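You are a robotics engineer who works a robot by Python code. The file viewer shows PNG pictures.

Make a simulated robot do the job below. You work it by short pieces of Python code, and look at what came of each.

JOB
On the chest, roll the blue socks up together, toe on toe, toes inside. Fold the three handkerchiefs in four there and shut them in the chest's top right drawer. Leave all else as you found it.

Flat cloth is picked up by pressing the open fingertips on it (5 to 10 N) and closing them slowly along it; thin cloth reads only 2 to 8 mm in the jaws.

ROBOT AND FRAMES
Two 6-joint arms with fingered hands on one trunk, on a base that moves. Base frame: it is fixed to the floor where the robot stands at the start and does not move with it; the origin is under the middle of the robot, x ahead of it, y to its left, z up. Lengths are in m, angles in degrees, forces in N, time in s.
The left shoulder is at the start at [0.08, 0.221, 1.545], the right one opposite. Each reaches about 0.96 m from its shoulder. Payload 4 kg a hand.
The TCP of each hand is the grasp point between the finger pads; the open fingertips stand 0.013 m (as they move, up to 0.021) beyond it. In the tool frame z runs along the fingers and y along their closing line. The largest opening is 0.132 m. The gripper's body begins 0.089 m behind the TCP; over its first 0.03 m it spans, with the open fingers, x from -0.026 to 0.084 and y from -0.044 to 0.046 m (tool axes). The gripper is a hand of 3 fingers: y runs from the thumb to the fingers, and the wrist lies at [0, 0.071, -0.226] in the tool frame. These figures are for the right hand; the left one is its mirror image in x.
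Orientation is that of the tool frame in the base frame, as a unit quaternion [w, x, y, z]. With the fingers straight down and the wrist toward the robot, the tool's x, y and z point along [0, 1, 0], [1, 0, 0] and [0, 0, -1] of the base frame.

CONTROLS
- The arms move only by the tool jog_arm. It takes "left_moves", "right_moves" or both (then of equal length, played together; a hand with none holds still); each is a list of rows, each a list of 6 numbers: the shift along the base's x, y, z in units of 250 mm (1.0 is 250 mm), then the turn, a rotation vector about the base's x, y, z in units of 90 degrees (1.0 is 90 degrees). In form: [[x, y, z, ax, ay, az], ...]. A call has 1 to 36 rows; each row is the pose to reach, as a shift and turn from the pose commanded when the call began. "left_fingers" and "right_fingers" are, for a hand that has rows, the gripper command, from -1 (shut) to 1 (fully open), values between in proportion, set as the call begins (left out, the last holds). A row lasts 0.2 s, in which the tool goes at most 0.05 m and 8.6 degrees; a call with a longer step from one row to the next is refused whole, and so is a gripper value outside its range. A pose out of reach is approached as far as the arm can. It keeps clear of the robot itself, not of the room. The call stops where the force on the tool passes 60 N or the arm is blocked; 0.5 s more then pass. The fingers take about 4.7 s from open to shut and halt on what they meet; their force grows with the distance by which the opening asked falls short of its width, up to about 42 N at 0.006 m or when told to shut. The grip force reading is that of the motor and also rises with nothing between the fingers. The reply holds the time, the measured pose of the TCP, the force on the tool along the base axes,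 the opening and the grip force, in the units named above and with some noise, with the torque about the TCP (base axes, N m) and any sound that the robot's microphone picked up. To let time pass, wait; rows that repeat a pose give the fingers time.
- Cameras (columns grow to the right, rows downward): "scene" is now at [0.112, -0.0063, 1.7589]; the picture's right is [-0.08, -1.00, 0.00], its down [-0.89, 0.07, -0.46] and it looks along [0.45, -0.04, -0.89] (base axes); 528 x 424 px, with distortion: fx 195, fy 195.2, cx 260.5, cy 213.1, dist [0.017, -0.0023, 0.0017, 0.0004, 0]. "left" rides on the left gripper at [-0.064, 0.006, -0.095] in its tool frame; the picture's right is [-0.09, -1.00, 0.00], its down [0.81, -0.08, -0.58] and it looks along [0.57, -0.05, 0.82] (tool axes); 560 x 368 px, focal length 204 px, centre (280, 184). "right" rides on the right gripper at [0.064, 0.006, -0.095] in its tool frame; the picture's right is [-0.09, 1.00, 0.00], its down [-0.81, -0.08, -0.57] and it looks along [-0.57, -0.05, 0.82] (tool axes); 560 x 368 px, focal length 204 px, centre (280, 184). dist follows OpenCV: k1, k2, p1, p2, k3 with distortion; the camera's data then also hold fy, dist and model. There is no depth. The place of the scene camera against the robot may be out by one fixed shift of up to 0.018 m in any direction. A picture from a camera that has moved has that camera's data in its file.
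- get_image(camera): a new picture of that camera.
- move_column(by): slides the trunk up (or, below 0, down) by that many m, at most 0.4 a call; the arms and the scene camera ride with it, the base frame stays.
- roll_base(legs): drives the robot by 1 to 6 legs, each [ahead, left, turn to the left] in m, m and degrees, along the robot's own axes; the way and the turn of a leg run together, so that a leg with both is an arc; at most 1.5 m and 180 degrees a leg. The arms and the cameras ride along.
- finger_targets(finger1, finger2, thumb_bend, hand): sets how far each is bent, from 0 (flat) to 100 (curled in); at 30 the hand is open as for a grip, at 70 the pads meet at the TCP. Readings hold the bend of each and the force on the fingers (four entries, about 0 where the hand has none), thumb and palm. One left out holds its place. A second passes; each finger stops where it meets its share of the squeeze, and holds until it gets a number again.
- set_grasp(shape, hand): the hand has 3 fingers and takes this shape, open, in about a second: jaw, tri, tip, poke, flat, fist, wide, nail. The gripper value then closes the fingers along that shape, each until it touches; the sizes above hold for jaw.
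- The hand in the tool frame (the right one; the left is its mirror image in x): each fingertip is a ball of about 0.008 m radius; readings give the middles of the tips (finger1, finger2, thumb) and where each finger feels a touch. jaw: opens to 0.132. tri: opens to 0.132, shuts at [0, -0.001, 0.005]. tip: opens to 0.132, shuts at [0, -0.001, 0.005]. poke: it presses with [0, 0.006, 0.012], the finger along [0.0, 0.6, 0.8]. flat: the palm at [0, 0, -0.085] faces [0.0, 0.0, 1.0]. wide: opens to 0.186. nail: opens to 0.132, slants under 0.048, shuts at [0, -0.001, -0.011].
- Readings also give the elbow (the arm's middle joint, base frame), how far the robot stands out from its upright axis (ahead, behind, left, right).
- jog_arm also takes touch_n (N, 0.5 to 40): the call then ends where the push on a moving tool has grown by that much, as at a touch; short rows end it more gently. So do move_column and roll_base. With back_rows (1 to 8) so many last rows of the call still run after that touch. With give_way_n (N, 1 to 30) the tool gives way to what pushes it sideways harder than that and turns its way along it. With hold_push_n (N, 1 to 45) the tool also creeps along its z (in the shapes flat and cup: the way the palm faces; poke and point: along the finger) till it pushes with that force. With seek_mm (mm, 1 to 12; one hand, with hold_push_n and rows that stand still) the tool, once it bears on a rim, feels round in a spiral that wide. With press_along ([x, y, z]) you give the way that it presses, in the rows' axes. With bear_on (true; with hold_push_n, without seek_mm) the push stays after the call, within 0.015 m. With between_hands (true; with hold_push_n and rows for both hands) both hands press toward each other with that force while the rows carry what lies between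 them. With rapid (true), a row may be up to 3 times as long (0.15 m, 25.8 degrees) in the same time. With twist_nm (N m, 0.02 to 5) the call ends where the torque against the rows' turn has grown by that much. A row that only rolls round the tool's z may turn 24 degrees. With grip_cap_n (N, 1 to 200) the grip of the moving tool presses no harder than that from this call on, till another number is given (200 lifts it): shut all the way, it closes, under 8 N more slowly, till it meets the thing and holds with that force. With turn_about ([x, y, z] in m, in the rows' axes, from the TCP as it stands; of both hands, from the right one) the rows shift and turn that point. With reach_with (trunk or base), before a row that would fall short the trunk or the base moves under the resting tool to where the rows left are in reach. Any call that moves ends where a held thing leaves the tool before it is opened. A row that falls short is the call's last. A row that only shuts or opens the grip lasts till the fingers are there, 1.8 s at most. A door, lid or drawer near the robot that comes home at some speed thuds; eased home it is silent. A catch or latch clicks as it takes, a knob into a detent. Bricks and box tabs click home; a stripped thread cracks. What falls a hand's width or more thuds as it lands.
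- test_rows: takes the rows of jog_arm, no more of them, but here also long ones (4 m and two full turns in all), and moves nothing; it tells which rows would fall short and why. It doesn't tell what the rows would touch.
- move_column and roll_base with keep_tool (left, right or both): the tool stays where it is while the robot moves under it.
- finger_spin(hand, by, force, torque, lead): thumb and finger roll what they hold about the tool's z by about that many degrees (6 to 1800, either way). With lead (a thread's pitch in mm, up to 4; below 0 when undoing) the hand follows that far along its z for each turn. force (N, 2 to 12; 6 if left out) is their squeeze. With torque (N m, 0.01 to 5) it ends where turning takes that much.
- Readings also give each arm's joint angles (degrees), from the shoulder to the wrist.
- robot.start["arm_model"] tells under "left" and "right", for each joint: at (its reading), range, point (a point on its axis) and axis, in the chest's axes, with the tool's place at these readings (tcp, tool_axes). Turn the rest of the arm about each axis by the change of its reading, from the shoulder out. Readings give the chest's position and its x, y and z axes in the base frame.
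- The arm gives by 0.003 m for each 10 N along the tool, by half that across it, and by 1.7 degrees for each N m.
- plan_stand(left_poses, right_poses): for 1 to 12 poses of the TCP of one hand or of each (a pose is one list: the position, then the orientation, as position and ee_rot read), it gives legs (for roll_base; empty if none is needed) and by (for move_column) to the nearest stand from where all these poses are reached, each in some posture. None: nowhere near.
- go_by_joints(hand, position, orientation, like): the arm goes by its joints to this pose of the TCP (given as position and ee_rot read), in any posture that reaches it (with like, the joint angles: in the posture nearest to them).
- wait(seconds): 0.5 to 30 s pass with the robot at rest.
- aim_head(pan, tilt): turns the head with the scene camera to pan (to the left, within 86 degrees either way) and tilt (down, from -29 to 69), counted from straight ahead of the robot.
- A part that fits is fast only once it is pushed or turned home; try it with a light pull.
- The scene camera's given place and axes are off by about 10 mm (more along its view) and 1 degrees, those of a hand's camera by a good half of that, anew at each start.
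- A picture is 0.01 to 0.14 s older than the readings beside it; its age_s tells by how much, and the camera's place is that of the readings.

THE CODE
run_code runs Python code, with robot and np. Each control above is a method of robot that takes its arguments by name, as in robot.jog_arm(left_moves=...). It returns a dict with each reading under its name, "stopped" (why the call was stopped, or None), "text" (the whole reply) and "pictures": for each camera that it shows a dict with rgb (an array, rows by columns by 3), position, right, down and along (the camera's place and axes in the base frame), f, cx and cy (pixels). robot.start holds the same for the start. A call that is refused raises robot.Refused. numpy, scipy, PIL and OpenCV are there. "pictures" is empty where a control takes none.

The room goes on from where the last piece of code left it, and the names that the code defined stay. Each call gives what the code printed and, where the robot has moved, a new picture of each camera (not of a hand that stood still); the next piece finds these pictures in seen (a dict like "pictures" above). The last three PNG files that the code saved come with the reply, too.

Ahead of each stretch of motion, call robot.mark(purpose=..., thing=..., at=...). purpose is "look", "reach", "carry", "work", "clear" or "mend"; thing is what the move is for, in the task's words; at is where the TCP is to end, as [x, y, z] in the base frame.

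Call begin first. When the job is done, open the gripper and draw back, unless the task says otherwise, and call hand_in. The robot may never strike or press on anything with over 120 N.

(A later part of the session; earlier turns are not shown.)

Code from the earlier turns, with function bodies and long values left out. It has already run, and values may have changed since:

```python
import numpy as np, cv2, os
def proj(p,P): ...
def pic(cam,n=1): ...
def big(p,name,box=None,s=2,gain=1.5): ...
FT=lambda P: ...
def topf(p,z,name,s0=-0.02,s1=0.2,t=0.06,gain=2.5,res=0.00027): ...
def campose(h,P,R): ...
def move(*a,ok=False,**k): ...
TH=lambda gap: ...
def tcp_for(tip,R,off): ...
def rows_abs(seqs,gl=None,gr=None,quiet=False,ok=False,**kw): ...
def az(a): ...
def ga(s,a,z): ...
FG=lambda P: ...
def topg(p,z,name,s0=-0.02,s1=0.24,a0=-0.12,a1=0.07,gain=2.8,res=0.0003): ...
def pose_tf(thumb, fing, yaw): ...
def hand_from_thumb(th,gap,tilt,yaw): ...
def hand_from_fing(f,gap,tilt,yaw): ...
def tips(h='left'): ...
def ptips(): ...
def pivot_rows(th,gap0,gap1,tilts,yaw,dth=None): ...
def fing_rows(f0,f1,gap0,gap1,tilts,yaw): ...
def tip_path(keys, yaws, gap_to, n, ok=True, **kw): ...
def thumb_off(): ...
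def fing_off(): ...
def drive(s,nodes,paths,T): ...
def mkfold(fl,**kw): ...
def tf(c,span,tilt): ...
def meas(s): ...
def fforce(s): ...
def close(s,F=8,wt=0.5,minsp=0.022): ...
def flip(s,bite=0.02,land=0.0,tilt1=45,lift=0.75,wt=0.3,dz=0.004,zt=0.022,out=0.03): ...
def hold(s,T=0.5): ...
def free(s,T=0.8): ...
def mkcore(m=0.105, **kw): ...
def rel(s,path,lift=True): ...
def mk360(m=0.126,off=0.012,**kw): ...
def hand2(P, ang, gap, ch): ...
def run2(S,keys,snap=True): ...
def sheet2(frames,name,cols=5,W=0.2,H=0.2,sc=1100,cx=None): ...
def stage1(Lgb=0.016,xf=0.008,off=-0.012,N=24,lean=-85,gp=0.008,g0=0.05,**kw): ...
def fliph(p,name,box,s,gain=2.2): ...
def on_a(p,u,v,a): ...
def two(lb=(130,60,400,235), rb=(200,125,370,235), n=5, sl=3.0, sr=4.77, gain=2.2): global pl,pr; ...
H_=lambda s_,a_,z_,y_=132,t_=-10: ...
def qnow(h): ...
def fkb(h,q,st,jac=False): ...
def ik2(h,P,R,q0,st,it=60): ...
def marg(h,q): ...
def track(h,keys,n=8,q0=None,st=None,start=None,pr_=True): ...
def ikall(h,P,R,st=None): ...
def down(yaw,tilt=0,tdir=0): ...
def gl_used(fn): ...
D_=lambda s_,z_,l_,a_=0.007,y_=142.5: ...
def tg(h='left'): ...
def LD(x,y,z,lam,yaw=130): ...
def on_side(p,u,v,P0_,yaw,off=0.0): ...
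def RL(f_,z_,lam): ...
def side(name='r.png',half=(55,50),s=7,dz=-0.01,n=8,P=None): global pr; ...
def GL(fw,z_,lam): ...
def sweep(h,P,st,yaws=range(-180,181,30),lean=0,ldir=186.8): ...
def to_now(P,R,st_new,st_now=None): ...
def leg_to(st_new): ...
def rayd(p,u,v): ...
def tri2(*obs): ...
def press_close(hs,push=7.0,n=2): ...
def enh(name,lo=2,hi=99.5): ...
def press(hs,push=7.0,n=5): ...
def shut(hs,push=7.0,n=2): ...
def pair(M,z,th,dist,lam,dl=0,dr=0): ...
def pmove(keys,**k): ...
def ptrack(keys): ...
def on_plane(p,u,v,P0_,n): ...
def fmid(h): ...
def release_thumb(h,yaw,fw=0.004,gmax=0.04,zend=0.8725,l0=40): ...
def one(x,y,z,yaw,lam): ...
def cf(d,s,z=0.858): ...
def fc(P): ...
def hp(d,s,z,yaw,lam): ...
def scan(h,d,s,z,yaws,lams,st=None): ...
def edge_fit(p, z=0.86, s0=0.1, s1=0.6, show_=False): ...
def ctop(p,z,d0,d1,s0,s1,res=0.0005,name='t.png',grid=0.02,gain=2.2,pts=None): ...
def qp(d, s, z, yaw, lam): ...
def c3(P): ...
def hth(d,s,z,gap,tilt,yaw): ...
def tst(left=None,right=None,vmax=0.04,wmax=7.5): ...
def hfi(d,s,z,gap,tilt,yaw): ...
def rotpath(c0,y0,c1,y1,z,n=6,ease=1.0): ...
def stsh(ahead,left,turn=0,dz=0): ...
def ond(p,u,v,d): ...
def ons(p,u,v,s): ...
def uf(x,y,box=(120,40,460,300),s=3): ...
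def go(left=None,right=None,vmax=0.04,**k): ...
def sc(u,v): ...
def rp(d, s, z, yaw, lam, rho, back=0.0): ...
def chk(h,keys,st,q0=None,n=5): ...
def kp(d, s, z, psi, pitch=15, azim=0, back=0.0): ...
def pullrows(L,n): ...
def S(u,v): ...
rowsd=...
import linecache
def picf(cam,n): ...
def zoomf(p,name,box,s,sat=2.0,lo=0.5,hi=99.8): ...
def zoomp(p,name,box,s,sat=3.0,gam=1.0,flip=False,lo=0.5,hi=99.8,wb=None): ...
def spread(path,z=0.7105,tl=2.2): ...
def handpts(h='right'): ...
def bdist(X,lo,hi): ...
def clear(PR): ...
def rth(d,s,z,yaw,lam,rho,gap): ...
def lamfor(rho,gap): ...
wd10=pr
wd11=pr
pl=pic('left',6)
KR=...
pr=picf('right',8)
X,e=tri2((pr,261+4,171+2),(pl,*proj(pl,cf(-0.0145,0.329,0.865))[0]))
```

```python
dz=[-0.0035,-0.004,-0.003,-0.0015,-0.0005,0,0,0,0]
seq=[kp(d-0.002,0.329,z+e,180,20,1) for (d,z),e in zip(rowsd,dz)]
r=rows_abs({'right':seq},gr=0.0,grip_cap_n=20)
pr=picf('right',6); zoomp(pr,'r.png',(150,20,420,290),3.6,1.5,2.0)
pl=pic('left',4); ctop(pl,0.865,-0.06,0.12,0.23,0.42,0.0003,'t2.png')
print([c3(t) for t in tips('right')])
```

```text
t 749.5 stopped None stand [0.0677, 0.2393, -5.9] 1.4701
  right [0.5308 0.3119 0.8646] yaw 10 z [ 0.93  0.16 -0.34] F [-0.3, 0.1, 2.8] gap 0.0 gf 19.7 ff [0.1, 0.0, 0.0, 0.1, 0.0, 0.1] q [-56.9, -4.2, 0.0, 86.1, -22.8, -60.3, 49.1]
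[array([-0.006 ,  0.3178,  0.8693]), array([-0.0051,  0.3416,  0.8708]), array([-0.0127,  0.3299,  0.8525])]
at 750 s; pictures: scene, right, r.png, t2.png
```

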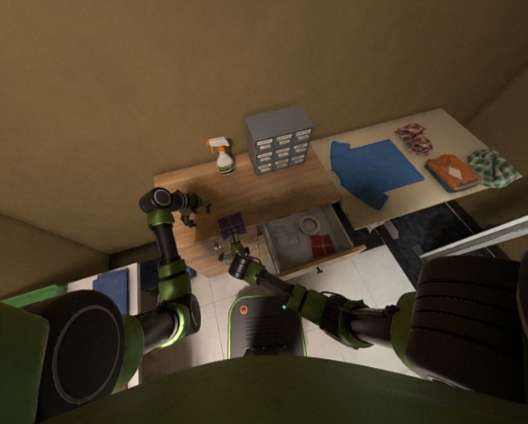

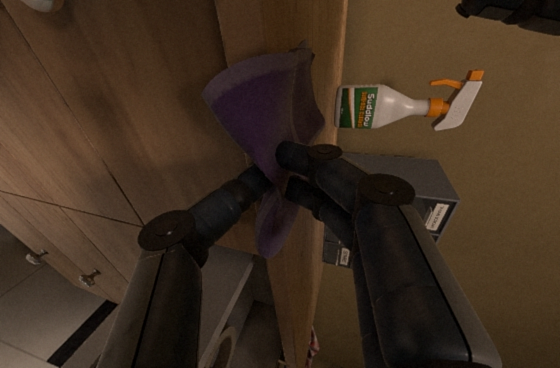

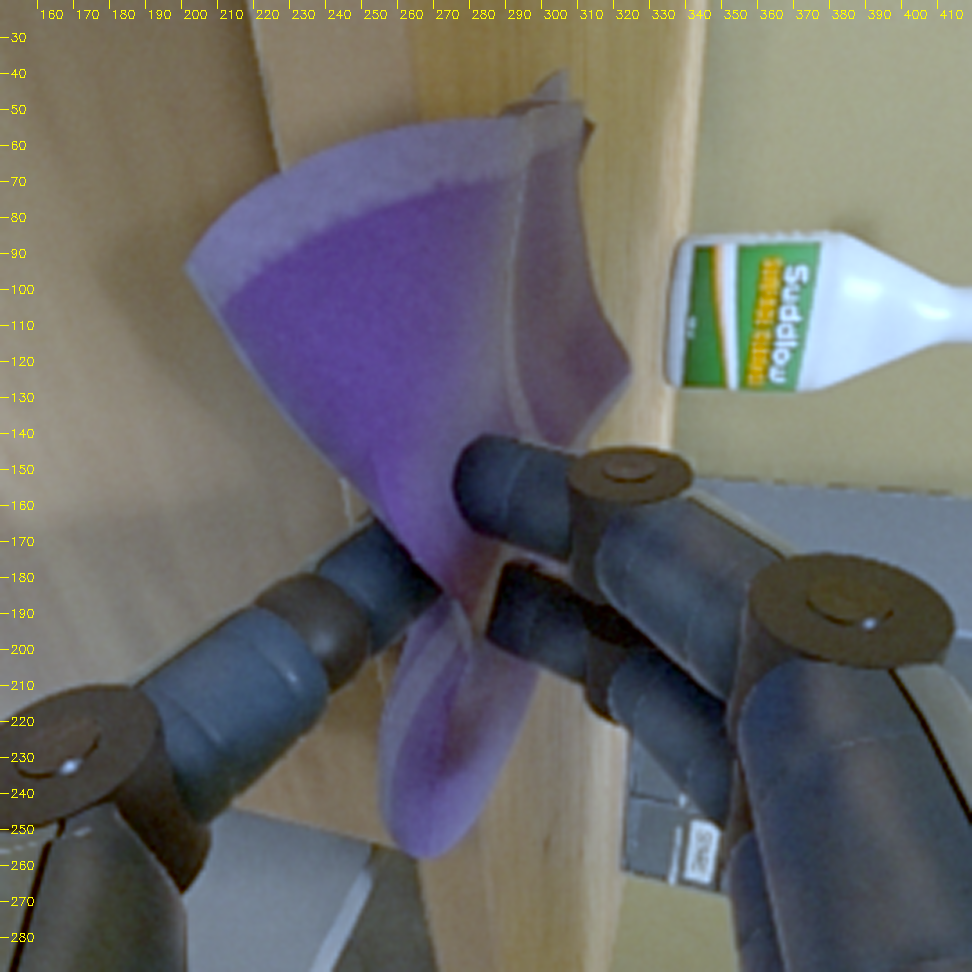

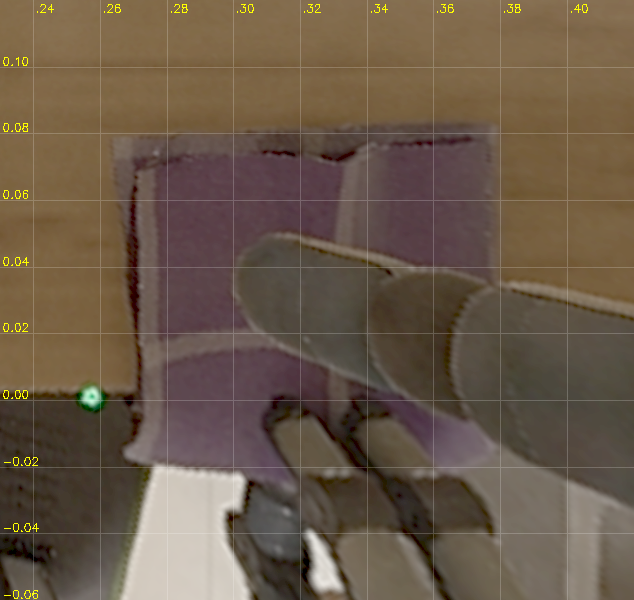

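```python
KR=[qp(-0.007,0.329,0.888,1,-66),qp(0.002,0.338,0.945,-2,-54)]
robot.mark(purpose='carry',thing='purple handkerchief (into the drawer)',at=[float(v) for v in qp(-0.16,0.625,0.723,-90,26)[0]])
r=go(None,KR,0.028)
pr=picf('right',6); zoomp(pr,'r.png',(120,10,420,290),3.4,1.5,2.0)
pl=pic('left',4); fliph(pl,'l.png',(260,110,480,320),4.4,2.4)
```

```text
t 751.2 stopped None stand [0.0677, 0.2393, -5.9] 1.47
  right [0.5434 0.3049 0.9469] yaw 7 z [ 0.8   0.09 -0.59] F [0.9, 0.0, 0.0] gap 0.0 gf 19.9 ff [0.0, 0.1, 0.1, 0.0, 0.0, 0.0] q [-50.9, 1.3, 0.0, 101.9, -8.7, -92.1, 37.3]
at 751 s; pictures: scene, right, r.png, l.png
```

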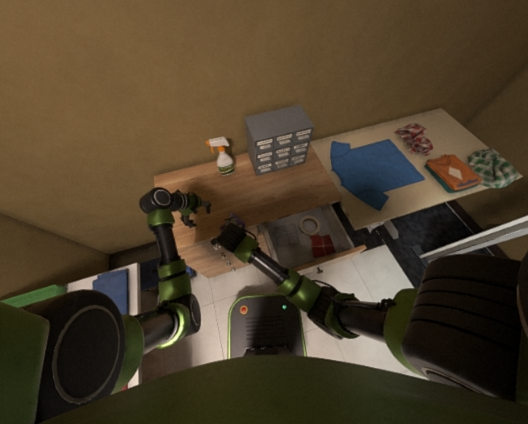

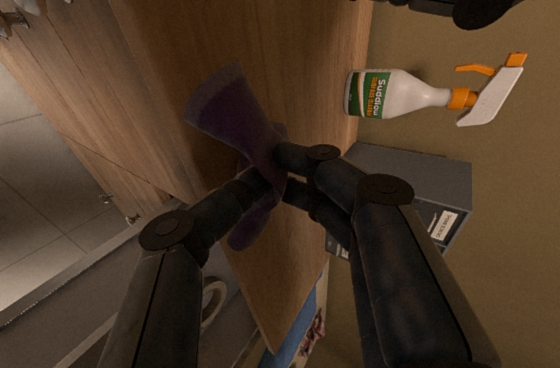

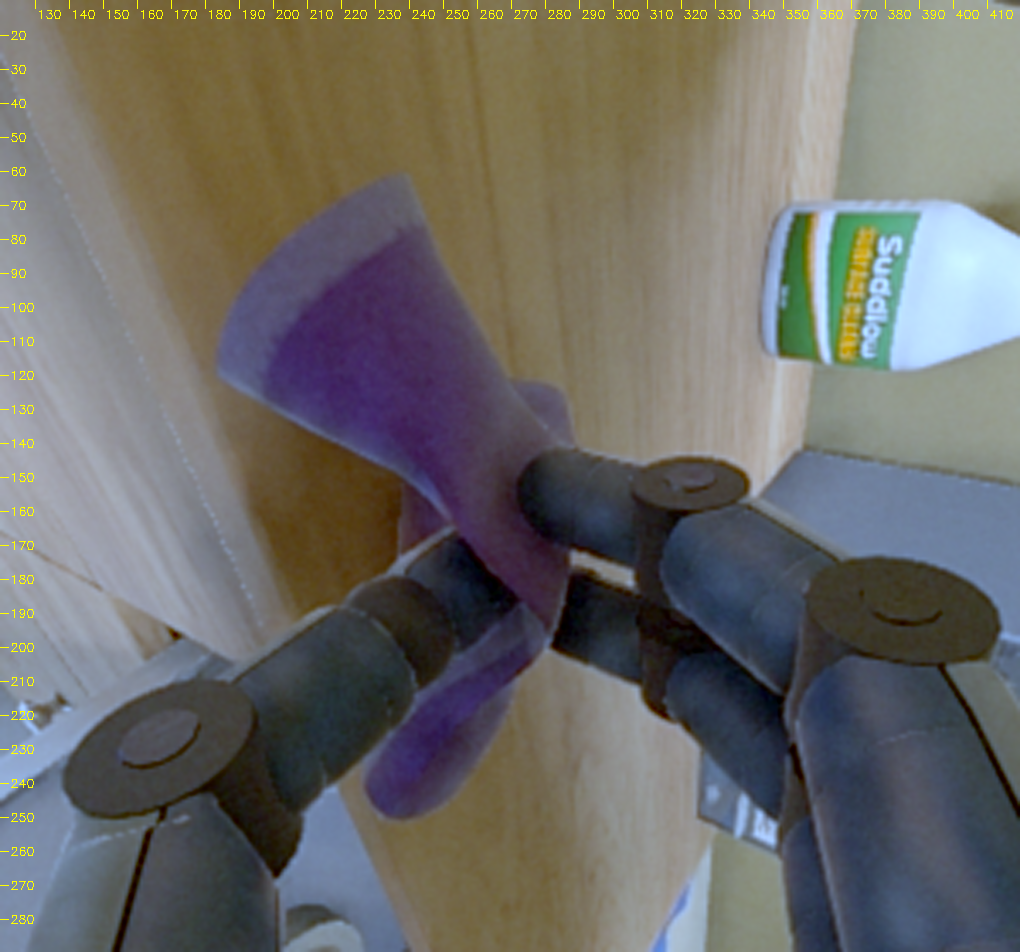

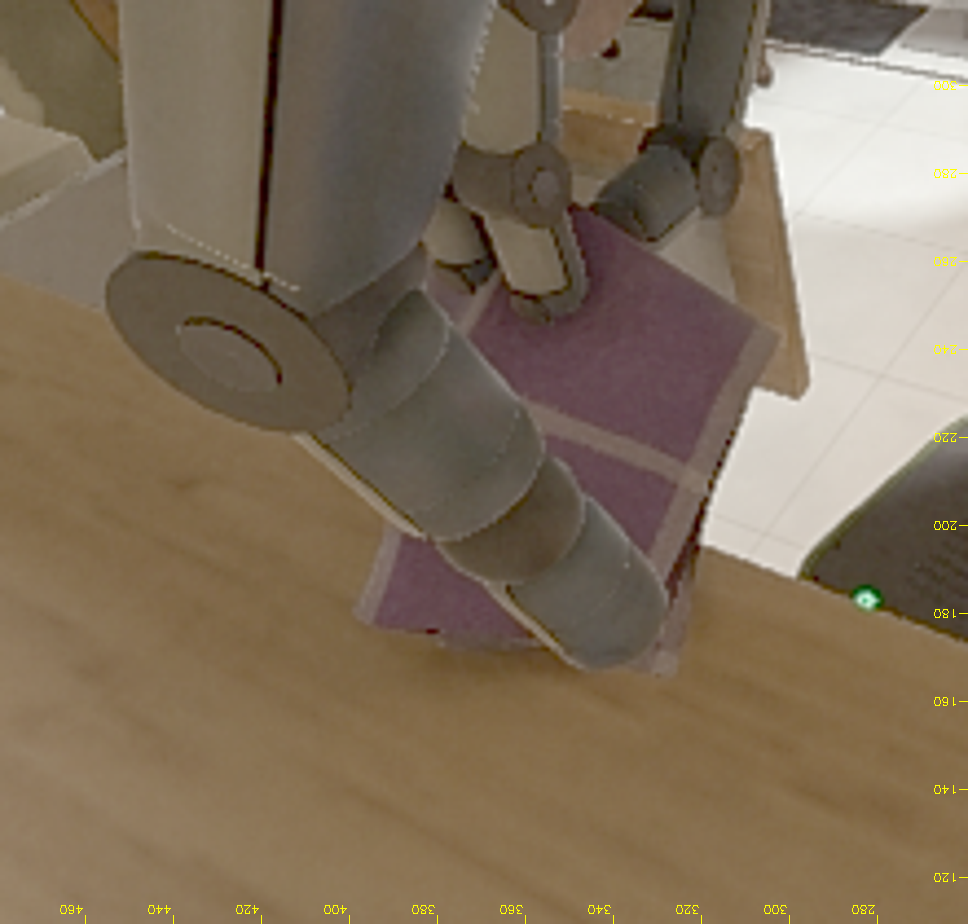

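```python
dP=-0.158
KR=[qp(-0.012,0.40,0.982,-16,-49),qp(-0.075,0.50,0.975,-50,-43),qp(-0.145,0.552,0.925,-82,-22),qp(dP,0.552,0.85,-90,6)]
KL=[hp(0.04,0.195,0.975,110,5),hp(0.0,0.16,0.99,106,10),hp(-0.04,0.12,1.0,102,15),hp(-0.07,0.10,1.005,100,18)]
o=track('right',KR); o=track('left',KL)
t=tst(KL,KR,0.034); print(t)
if 'short' not in t:
    r=go(KL,KR,0.034,gl=0.11)
    pr=picf('right',12); ps=picf('scene',12); pd1=(pr,ps)
    zoomp(pr,'r.png',(100,0,560,300),2.4,1.5,2.2); big(ps,'s.png',(255,200,345,285),10,1.8)
```

```text
right [0.539 0.243 0.985] [ -46    1  110   -7 -105   46] err 0.000 dq 2 margin 10 elbow [0.16 0.04 1.1 ] wrist [0.42 0.26 1.19]
   right [0.492 0.137 0.979] [ -39   -3  116   -3 -112   74] err 0.000 dq 4 margin 3 elbow [0.14 0.02 1.09] wrist [0.42 0.2  1.19]
   right [0.433 0.075 0.93 ] [ -21  -10  118   19 -108   94] err 0.000 dq 3 margin 3 elbow [0.1  0.01 1.09] wrist [0.43 0.09 1.17]
   right [0.42  0.07  0.855] [   1  -11  103   45 -103   81] err 0.000 dq 4 margin 8 elbow [0.09 0.02 1.09] wrist [ 0.43 -0.02  1.07]
   left [0.565 0.453 0.975] [ 19  -1 114  43 -96 117] err 0.000 dq 1 margin 19 elbow [0.2  0.46 1.09] wrist [0.52 0.53 1.19]
   left [0.52  0.482 0.99 ] [  29   -6  120   52 -104  110] err 0.000 dq 1 margin 11 elbow [0.17 0.45 1.09] wrist [0.48 0.58 1.2 ]
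   left [0.475 0.515 1.   ] [  41   -8  122   61 -115  103] err 0.000 dq 2 margin -0 elbow [0.16 0.45 1.09] wrist [0.43 0.63 1.2 ]
   left [0.442 0.531 1.005] [  48   -9  123   66 -122  100] err 0.000 dq 1 margin -7 elbow [0.16 0.44 1.09] wrist [0.4  0.66 1.2 ]
left hand would fall short: row 14, 15, 16, 17, 18 (row 14: joint 5 at its end (1 is at the shoulder); short by 0.009 m and 1.0 degrees; the last pose
at 751 s; pictures: scene
```

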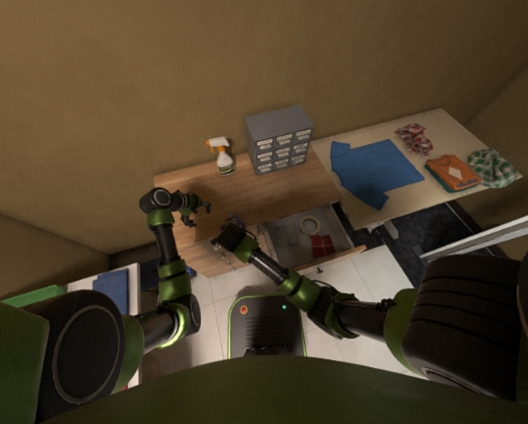

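```python
KL=[hp(0.04,0.195,0.972,116,4),hp(0.005,0.165,0.985,123,6),hp(-0.03,0.135,0.992,130,8),hp(-0.06,0.11,0.995,136,10)]
o=track('left',KL)
t=tst(KL,KR,0.034); print(t)
if 'short' not in t:
    r=go(KL,KR,0.034,gl=0.11)
    pr=picf('right',12); ps=picf('scene',12); pd1=(pr,ps)
    zoomp(pr,'r.png',(100,0,560,300),2.4,1.5,2.2); big(ps,'s.png',(255,200,345,285),10,1.8)
```

```text
left [0.565 0.453 0.972] [ 18  -3 115  40 -92 122] err 0.000 dq 1 margin 23 elbow [0.19 0.46 1.09] wrist [0.52 0.52 1.19]
   left [0.526 0.477 0.985] [ 24  -9 123  41 -92 123] err 0.000 dq 1 margin 23 elbow [0.15 0.45 1.09] wrist [0.46 0.55 1.2 ]
   left [0.487 0.502 0.992] [ 32 -15 130  43 -91 123] err 0.000 dq 1 margin 17 elbow [0.12 0.43 1.1 ] wrist [0.41 0.57 1.21]
   left [0.454 0.522 0.995] [ 40 -20 134  46 -91 120] err 0.000 dq 1 margin 13 elbow [0.09 0.4  1.11] wrist [0.37 0.59 1.2 ]
every row is in reach
t 755.3 stopped None stand [0.0677, 0.2393, -5.9] 1.47
  left [0.4528 0.5222 0.9956] yaw 144 z [ 0.14 -0.1  -0.98] F [-0.4, 0.7, -0.5] gap 0.1103 gf 0.3 ff [0.0, 0.0, 0.1, 0.0, 0.0, 0.0] q [40.9, -20.6, 0.0, 133.8, 46.5, -91.0, 119.8]
  right [0.4207 0.0694 0.8542] yaw -82 z [-0.01  0.1  -0.99] F [0.1, -0.2, 0.1] gap 0.0 gf 20.1 ff [0.0, 0.0, 0.0, 0.0, 0.1, 0.0] q [1.0, -11.5, 0.0, 103.9, 45.3, -102.2, 80.9]
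at 755 s; pictures: scene, right, left, r.png, s.png
```

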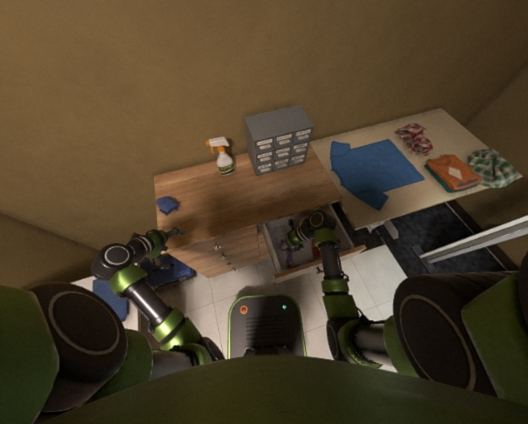

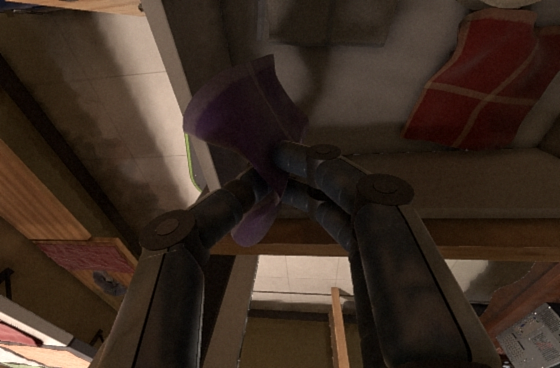

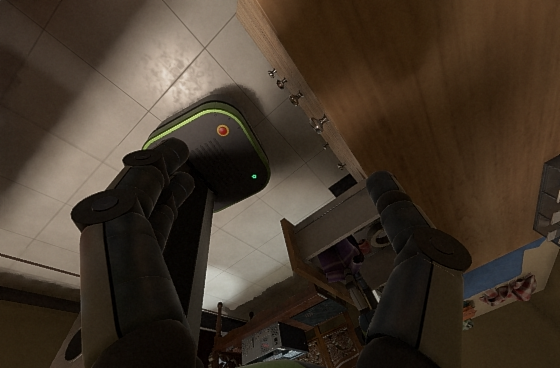

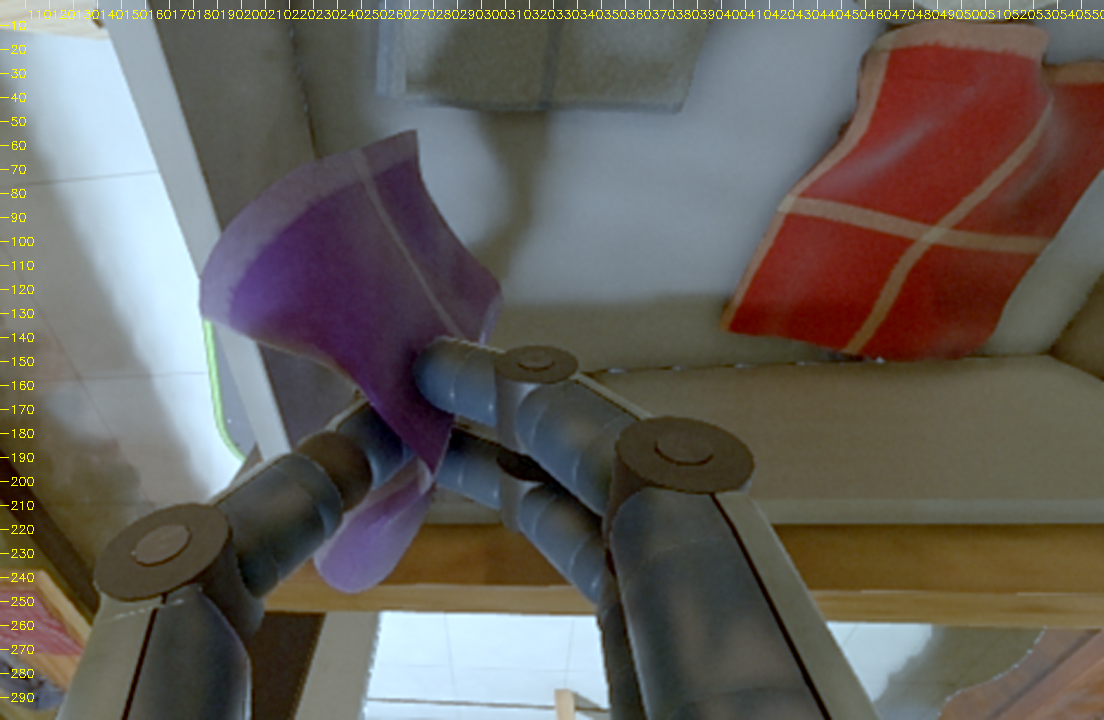

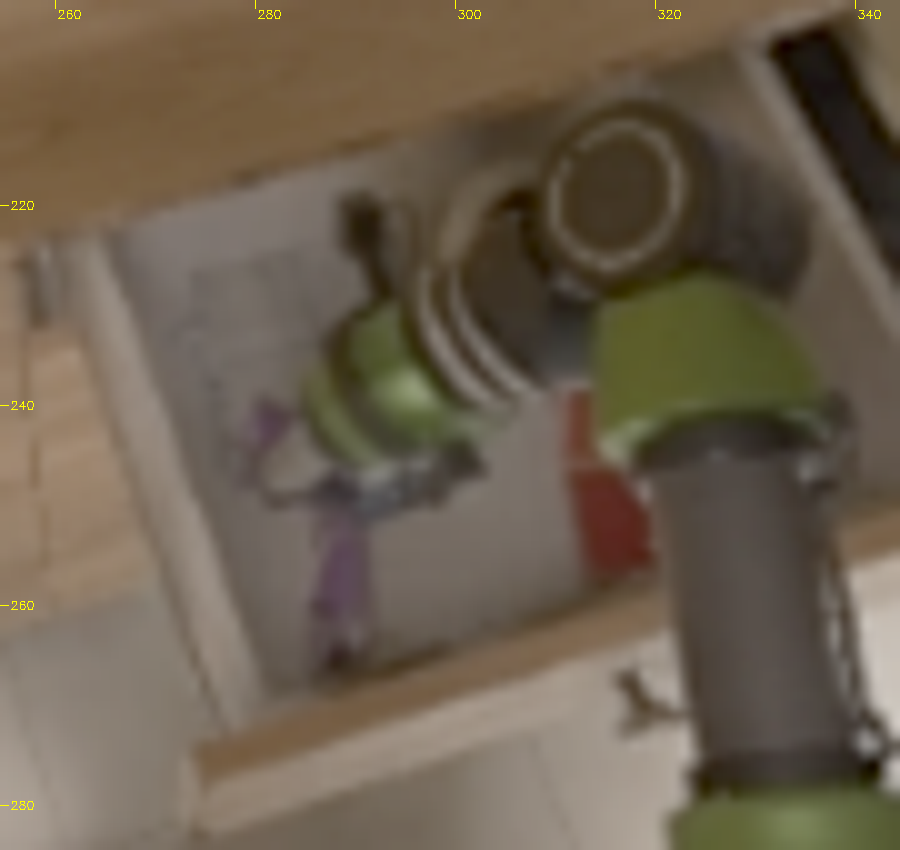

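```python
dP=-0.159
KR=[qp(dP,0.552,0.826,-90,14),qp(dP,0.559,0.803,-90,20),qp(dP,0.581,0.783,-90,23),qp(dP,0.604,0.758,-90,24),qp(dP,0.620,0.736,-90,25),qp(dP,0.626,0.723,-90,26)]
print([clear(k) for k in KR[-2:]])
r=go(None,KR,0.018)
pr=picf('right',16); ps=picf('scene',12); pd2=(pr,ps)
zoomp(pr,'r.png',(100,0,460,300),3,1.5,2.2); big(ps,'s.png',(255,200,345,285),10,1.8)
ctop(pr,0.705,-0.24,-0.06,0.48,0.76,0.0003,'t.png',gain=3.0); enh('t.png',0.5,99.5)
print([c3(t) for t in tips('right')])
```

```text
[{'slab': np.float64(0.075), 'front': np.float64(0.029), 'lw': np.float64(0.119), 'rw': np.float64(0.069)}, {'slab': np.float64(0.075), 'front': np.float64(0.024), 'lw': np.float64(0.124), 'rw': np.float64(0.051)}]
t 758.8 stopped None stand [0.0677, 0.2393, -5.9] 1.47
  right [ 0.4308 -0.0048  0.726 ] yaw -82 z [-0.06  0.43 -0.9 ] F [0.2, -0.5, 1.3] gap 0.0 gf 20.0 ff [0.0, 0.0, 0.0, 0.0, 0.0, 0.0] q [22.8, 8.8, 0.0, 50.7, 49.1, -105.2, 45.5]
[array([-0.1472,  0.6314,  0.7185]), array([-0.1708,  0.6317,  0.7197]), array([-0.1583,  0.6197,  0.7253])]
at 759 s; pictures: scene, right, r.png, s.png, t.png
```

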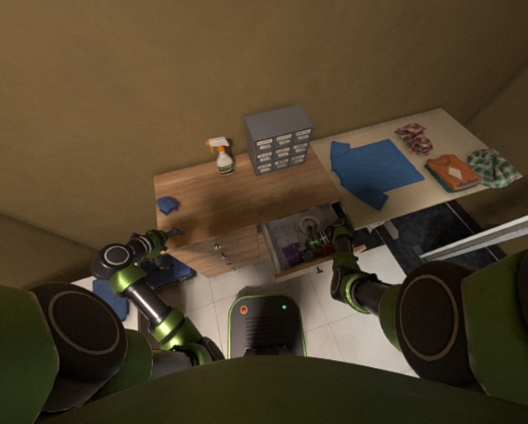

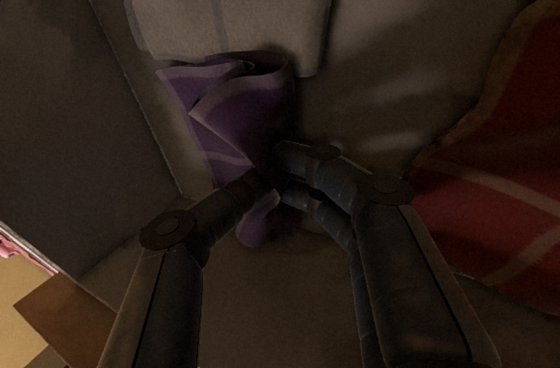

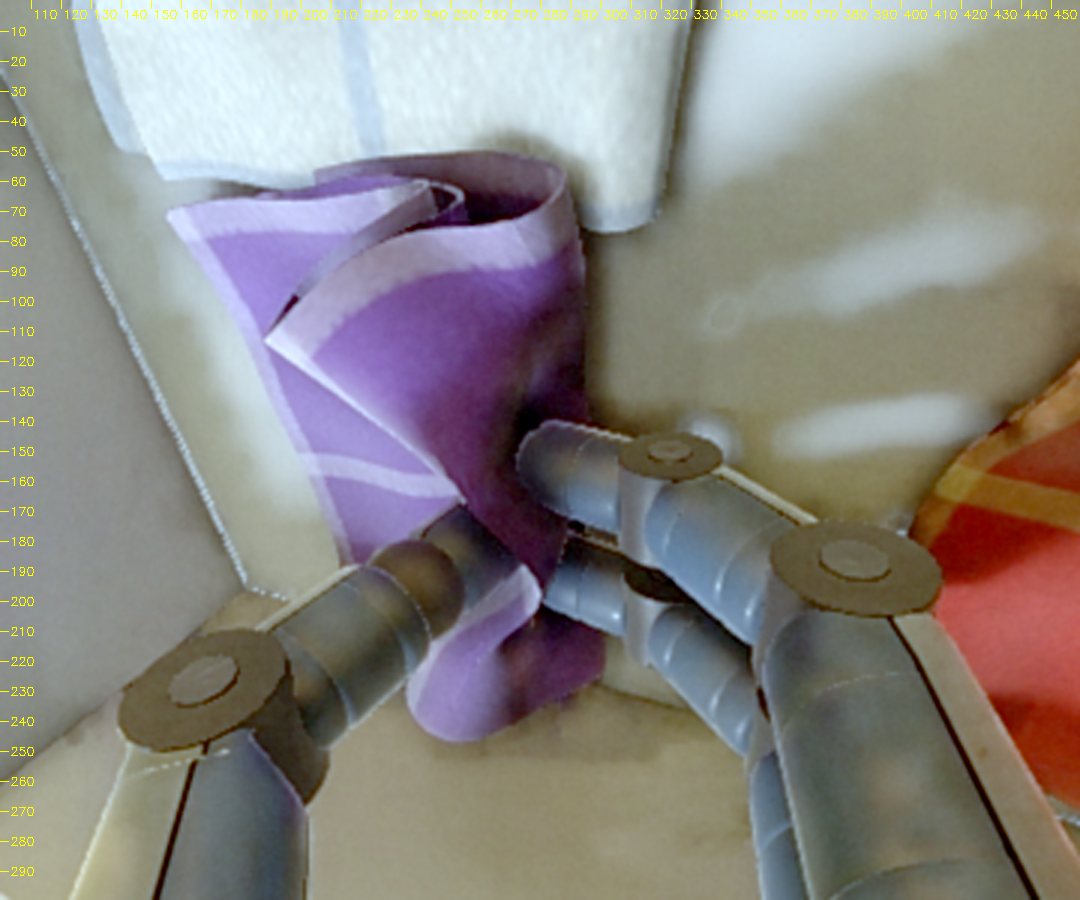

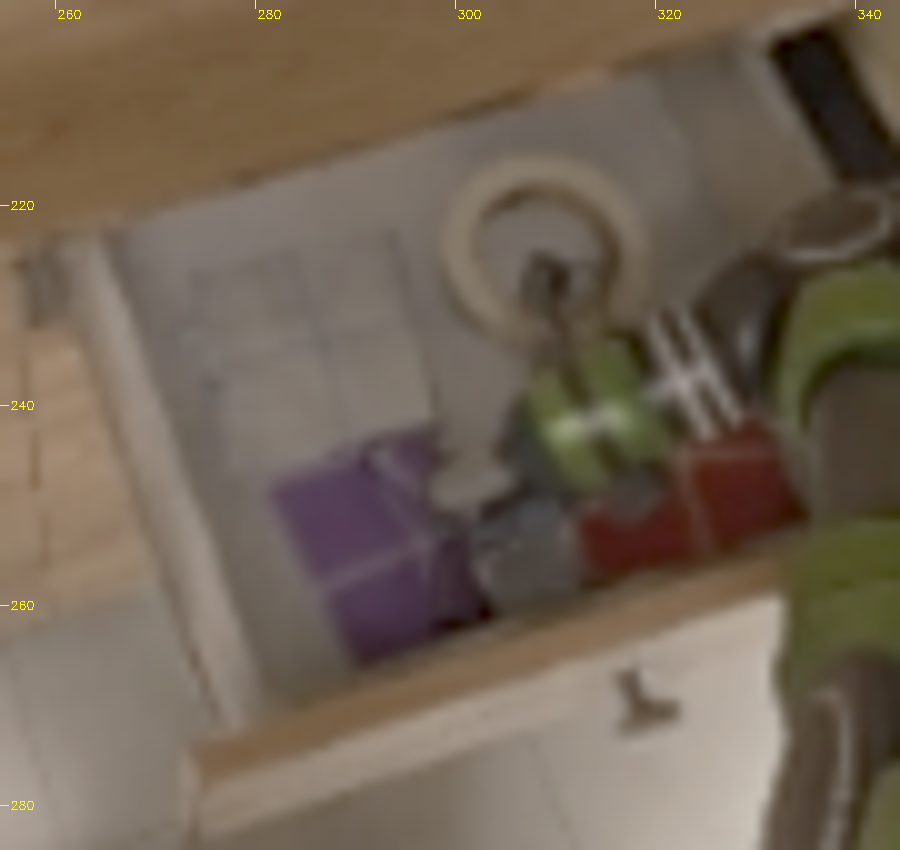

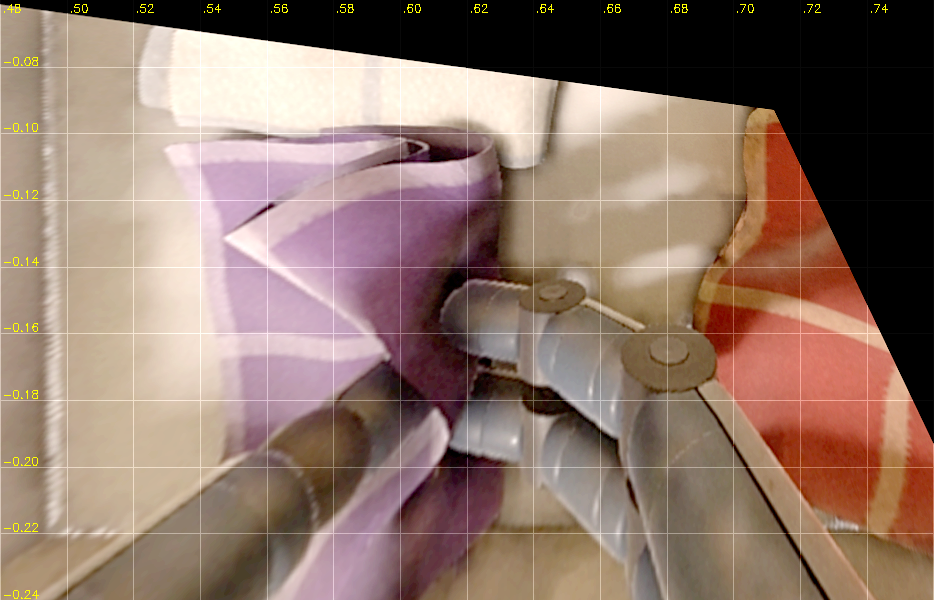

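```python
T=c3(tips('right')[2])
seq=[hth(T[0],T[1]+ds,T[2]+dz,gp,tl,-90) for ds,dz,gp,tl in [(0.003,0.0005,0.003,-25),(0.006,0.001,0.008,-22),(0.009,0.002,0.013,-18),(0.012,0.003,0.018,-14),(0.014,0.004,0.023,-10),(0.016,0.005,0.024,-7)]]
robot.mark(purpose='clear',thing='purple handkerchief',at=[float(v) for v in seq[-1][0]])
r=rows_abs({'right':seq},gr=0.024)
pr=picf('right',16); ps=picf('scene',12); pd3=(pr,ps)
zoomp(pr,'r.png',(100,0,460,300),3,1.5,2.2); big(ps,'s.png',(255,200,345,285),10,1.8)
ctop(pr,0.705,-0.24,-0.06,0.48,0.76,0.0003,'t.png',gain=3.0); enh('t.png',0.5,99.5)
print([c3(t) for t in tips('right')])
```

```text
t 760.5 stopped None stand [0.0677, 0.2393, -5.9] 1.47
  right [ 0.4358 -0.0323  0.7306] yaw -82 z [-0.02  0.12 -0.99] F [-0.2, 0.1, -0.1] gap 0.0235 gf 0.0 ff [0.1, 0.1, 0.0, 0.0, 0.0, 0.1] q [18.1, 0.4, 0.0, 70.3, 38.8, -98.1, 53.6]
[array([-0.146 ,  0.6752,  0.7223]), array([-0.1693,  0.6752,  0.7239]), array([-0.1573,  0.6359,  0.7299])]
at 761 s; pictures: scene, right, r.png, s.png, t.png
```

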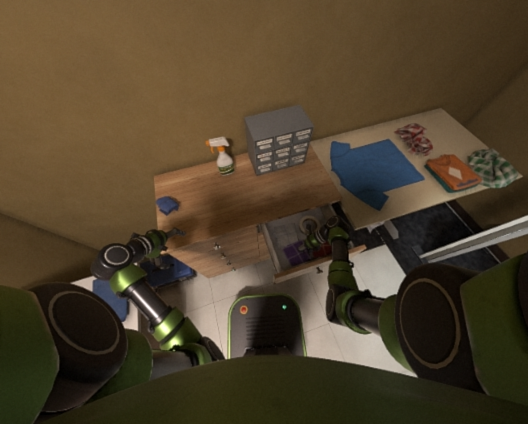

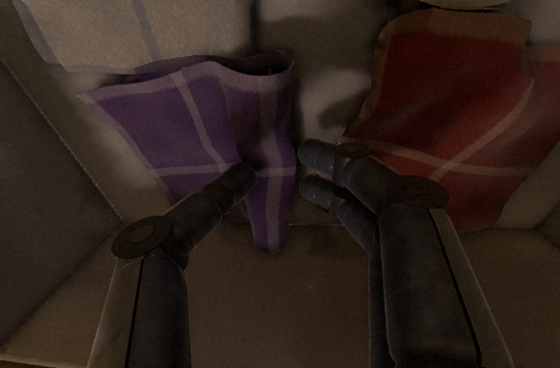

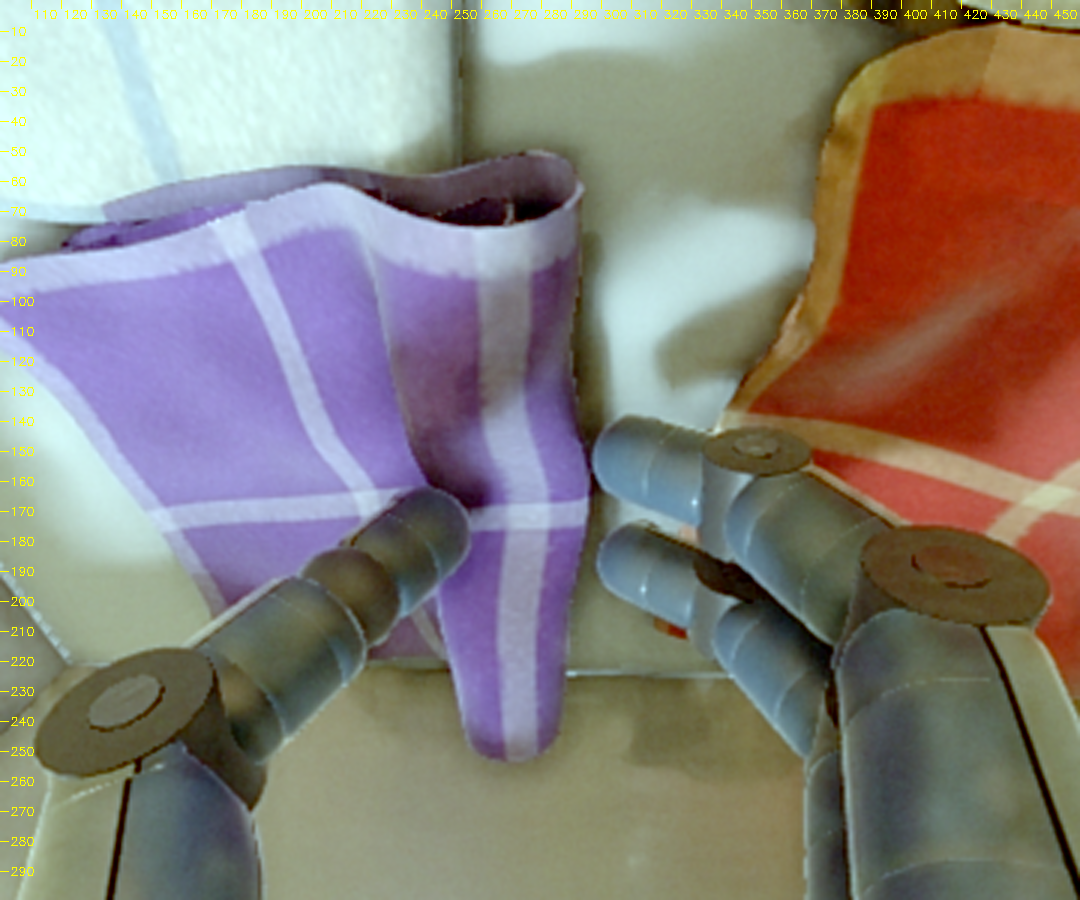

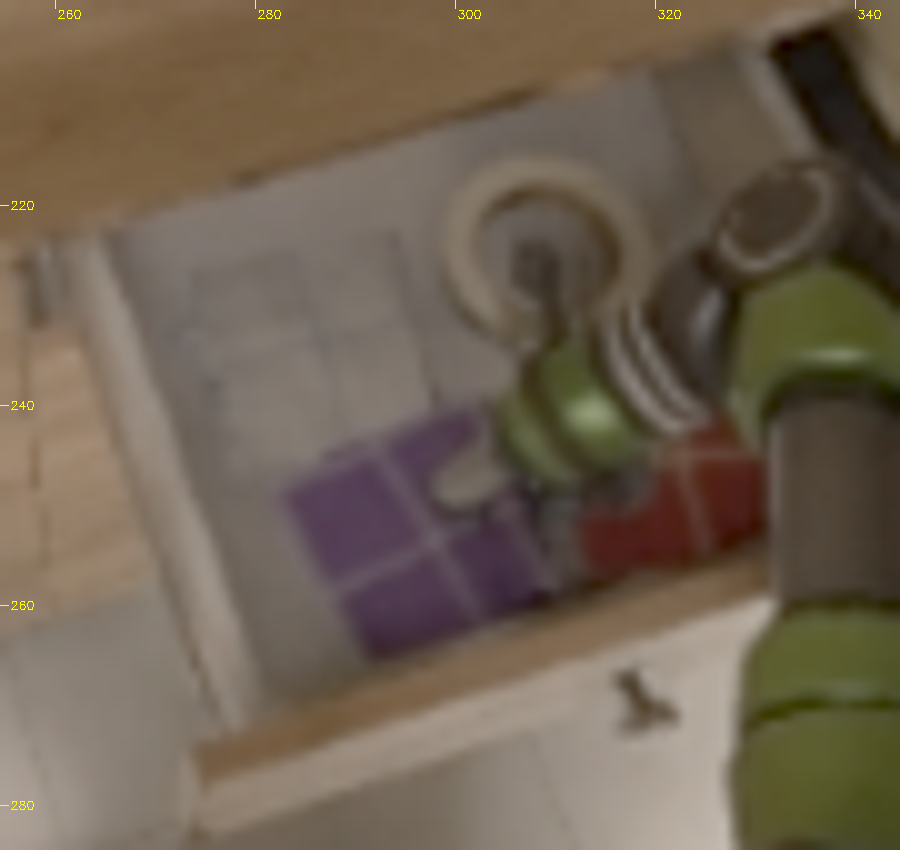

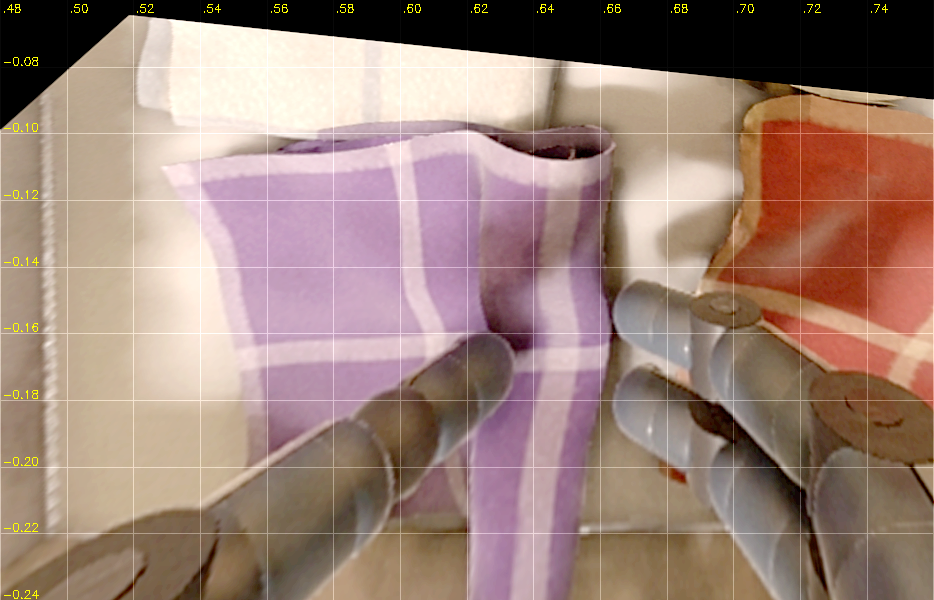

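```python
T=c3(tips('right')[2])
spec=[(0.636,0.730,0.026,0),(0.637,0.730,0.030,7),(0.639,0.7295,0.030,14),(0.644,0.728,0.030,20),(0.650,0.7255,0.030,24),(0.655,0.722,0.030,26),(0.658,0.718,0.030,26),(0.659,0.7145,0.030,26)]
seq=[hth(-0.158,s,z,gp_,tl,-90) for s,z,gp_,tl in spec]
print([clear(k) for k in seq[-2:]]); o=track('right',seq[3::4])
robot.mark(purpose='work',thing='purple handkerchief (smooth the fold)',at=[float(v) for v in seq[-1][0]])
r=rows_abs({'right':seq},gr=0.030)
pr=picf('right',16); ps=picf('scene',12); pd4=(pr,ps)
zoomp(pr,'r.png',(100,0,500,300),2.8,1.5,2.2); big(ps,'s.png',(255,200,345,285),10,1.8)
ctop(pr,0.705,-0.24,-0.06,0.50,0.84,0.0003,'t.png',gain=3.0); enh('t.png',0.5,99.5)
print([c3(t) for t in tips('right')])
```

```text
[{'slab': np.float64(0.074), 'front': np.float64(0.036), 'lw': np.float64(0.077), 'rw': np.float64(0.152)}, {'slab': np.float64(0.074), 'front': np.float64(0.036), 'lw': np.float64(0.077), 'rw': np.float64(0.15)}]
   right [ 0.437 -0.041  0.74 ] [  2  -8  84  19 -83  70] err 0.000 dq 3 margin 19 elbow [0.11 0.01 1.09] wrist [ 0.44 -0.03  0.98]
   right [ 0.439 -0.054  0.729] [  0  -7  81  14 -78  72] err 0.000 dq 1 margin 33 elbow [0.12 0.01 1.09] wrist [ 0.43 -0.02  0.96]
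t 762.7 stopped None stand [0.0677, 0.2393, -5.9] 1.47
  right [ 0.4391 -0.0542  0.7274] yaw -82 z [ 0.06 -0.43 -0.9 ] F [-0.6, 0.1, 0.2] gap 0.0291 gf 0.1 ff [0.1, 0.1, 0.1, 0.0, 0.1, 0.1] q [0.1, -7.5, 0.0, 81.3, 13.8, -77.6, 72.4]
[array([-0.1449,  0.7018,  0.7325]), array([-0.1698,  0.7016,  0.7329]), array([-0.1581,  0.6592,  0.7126])]
at 763 s; pictures: scene, right, r.png, s.png, t.png
```

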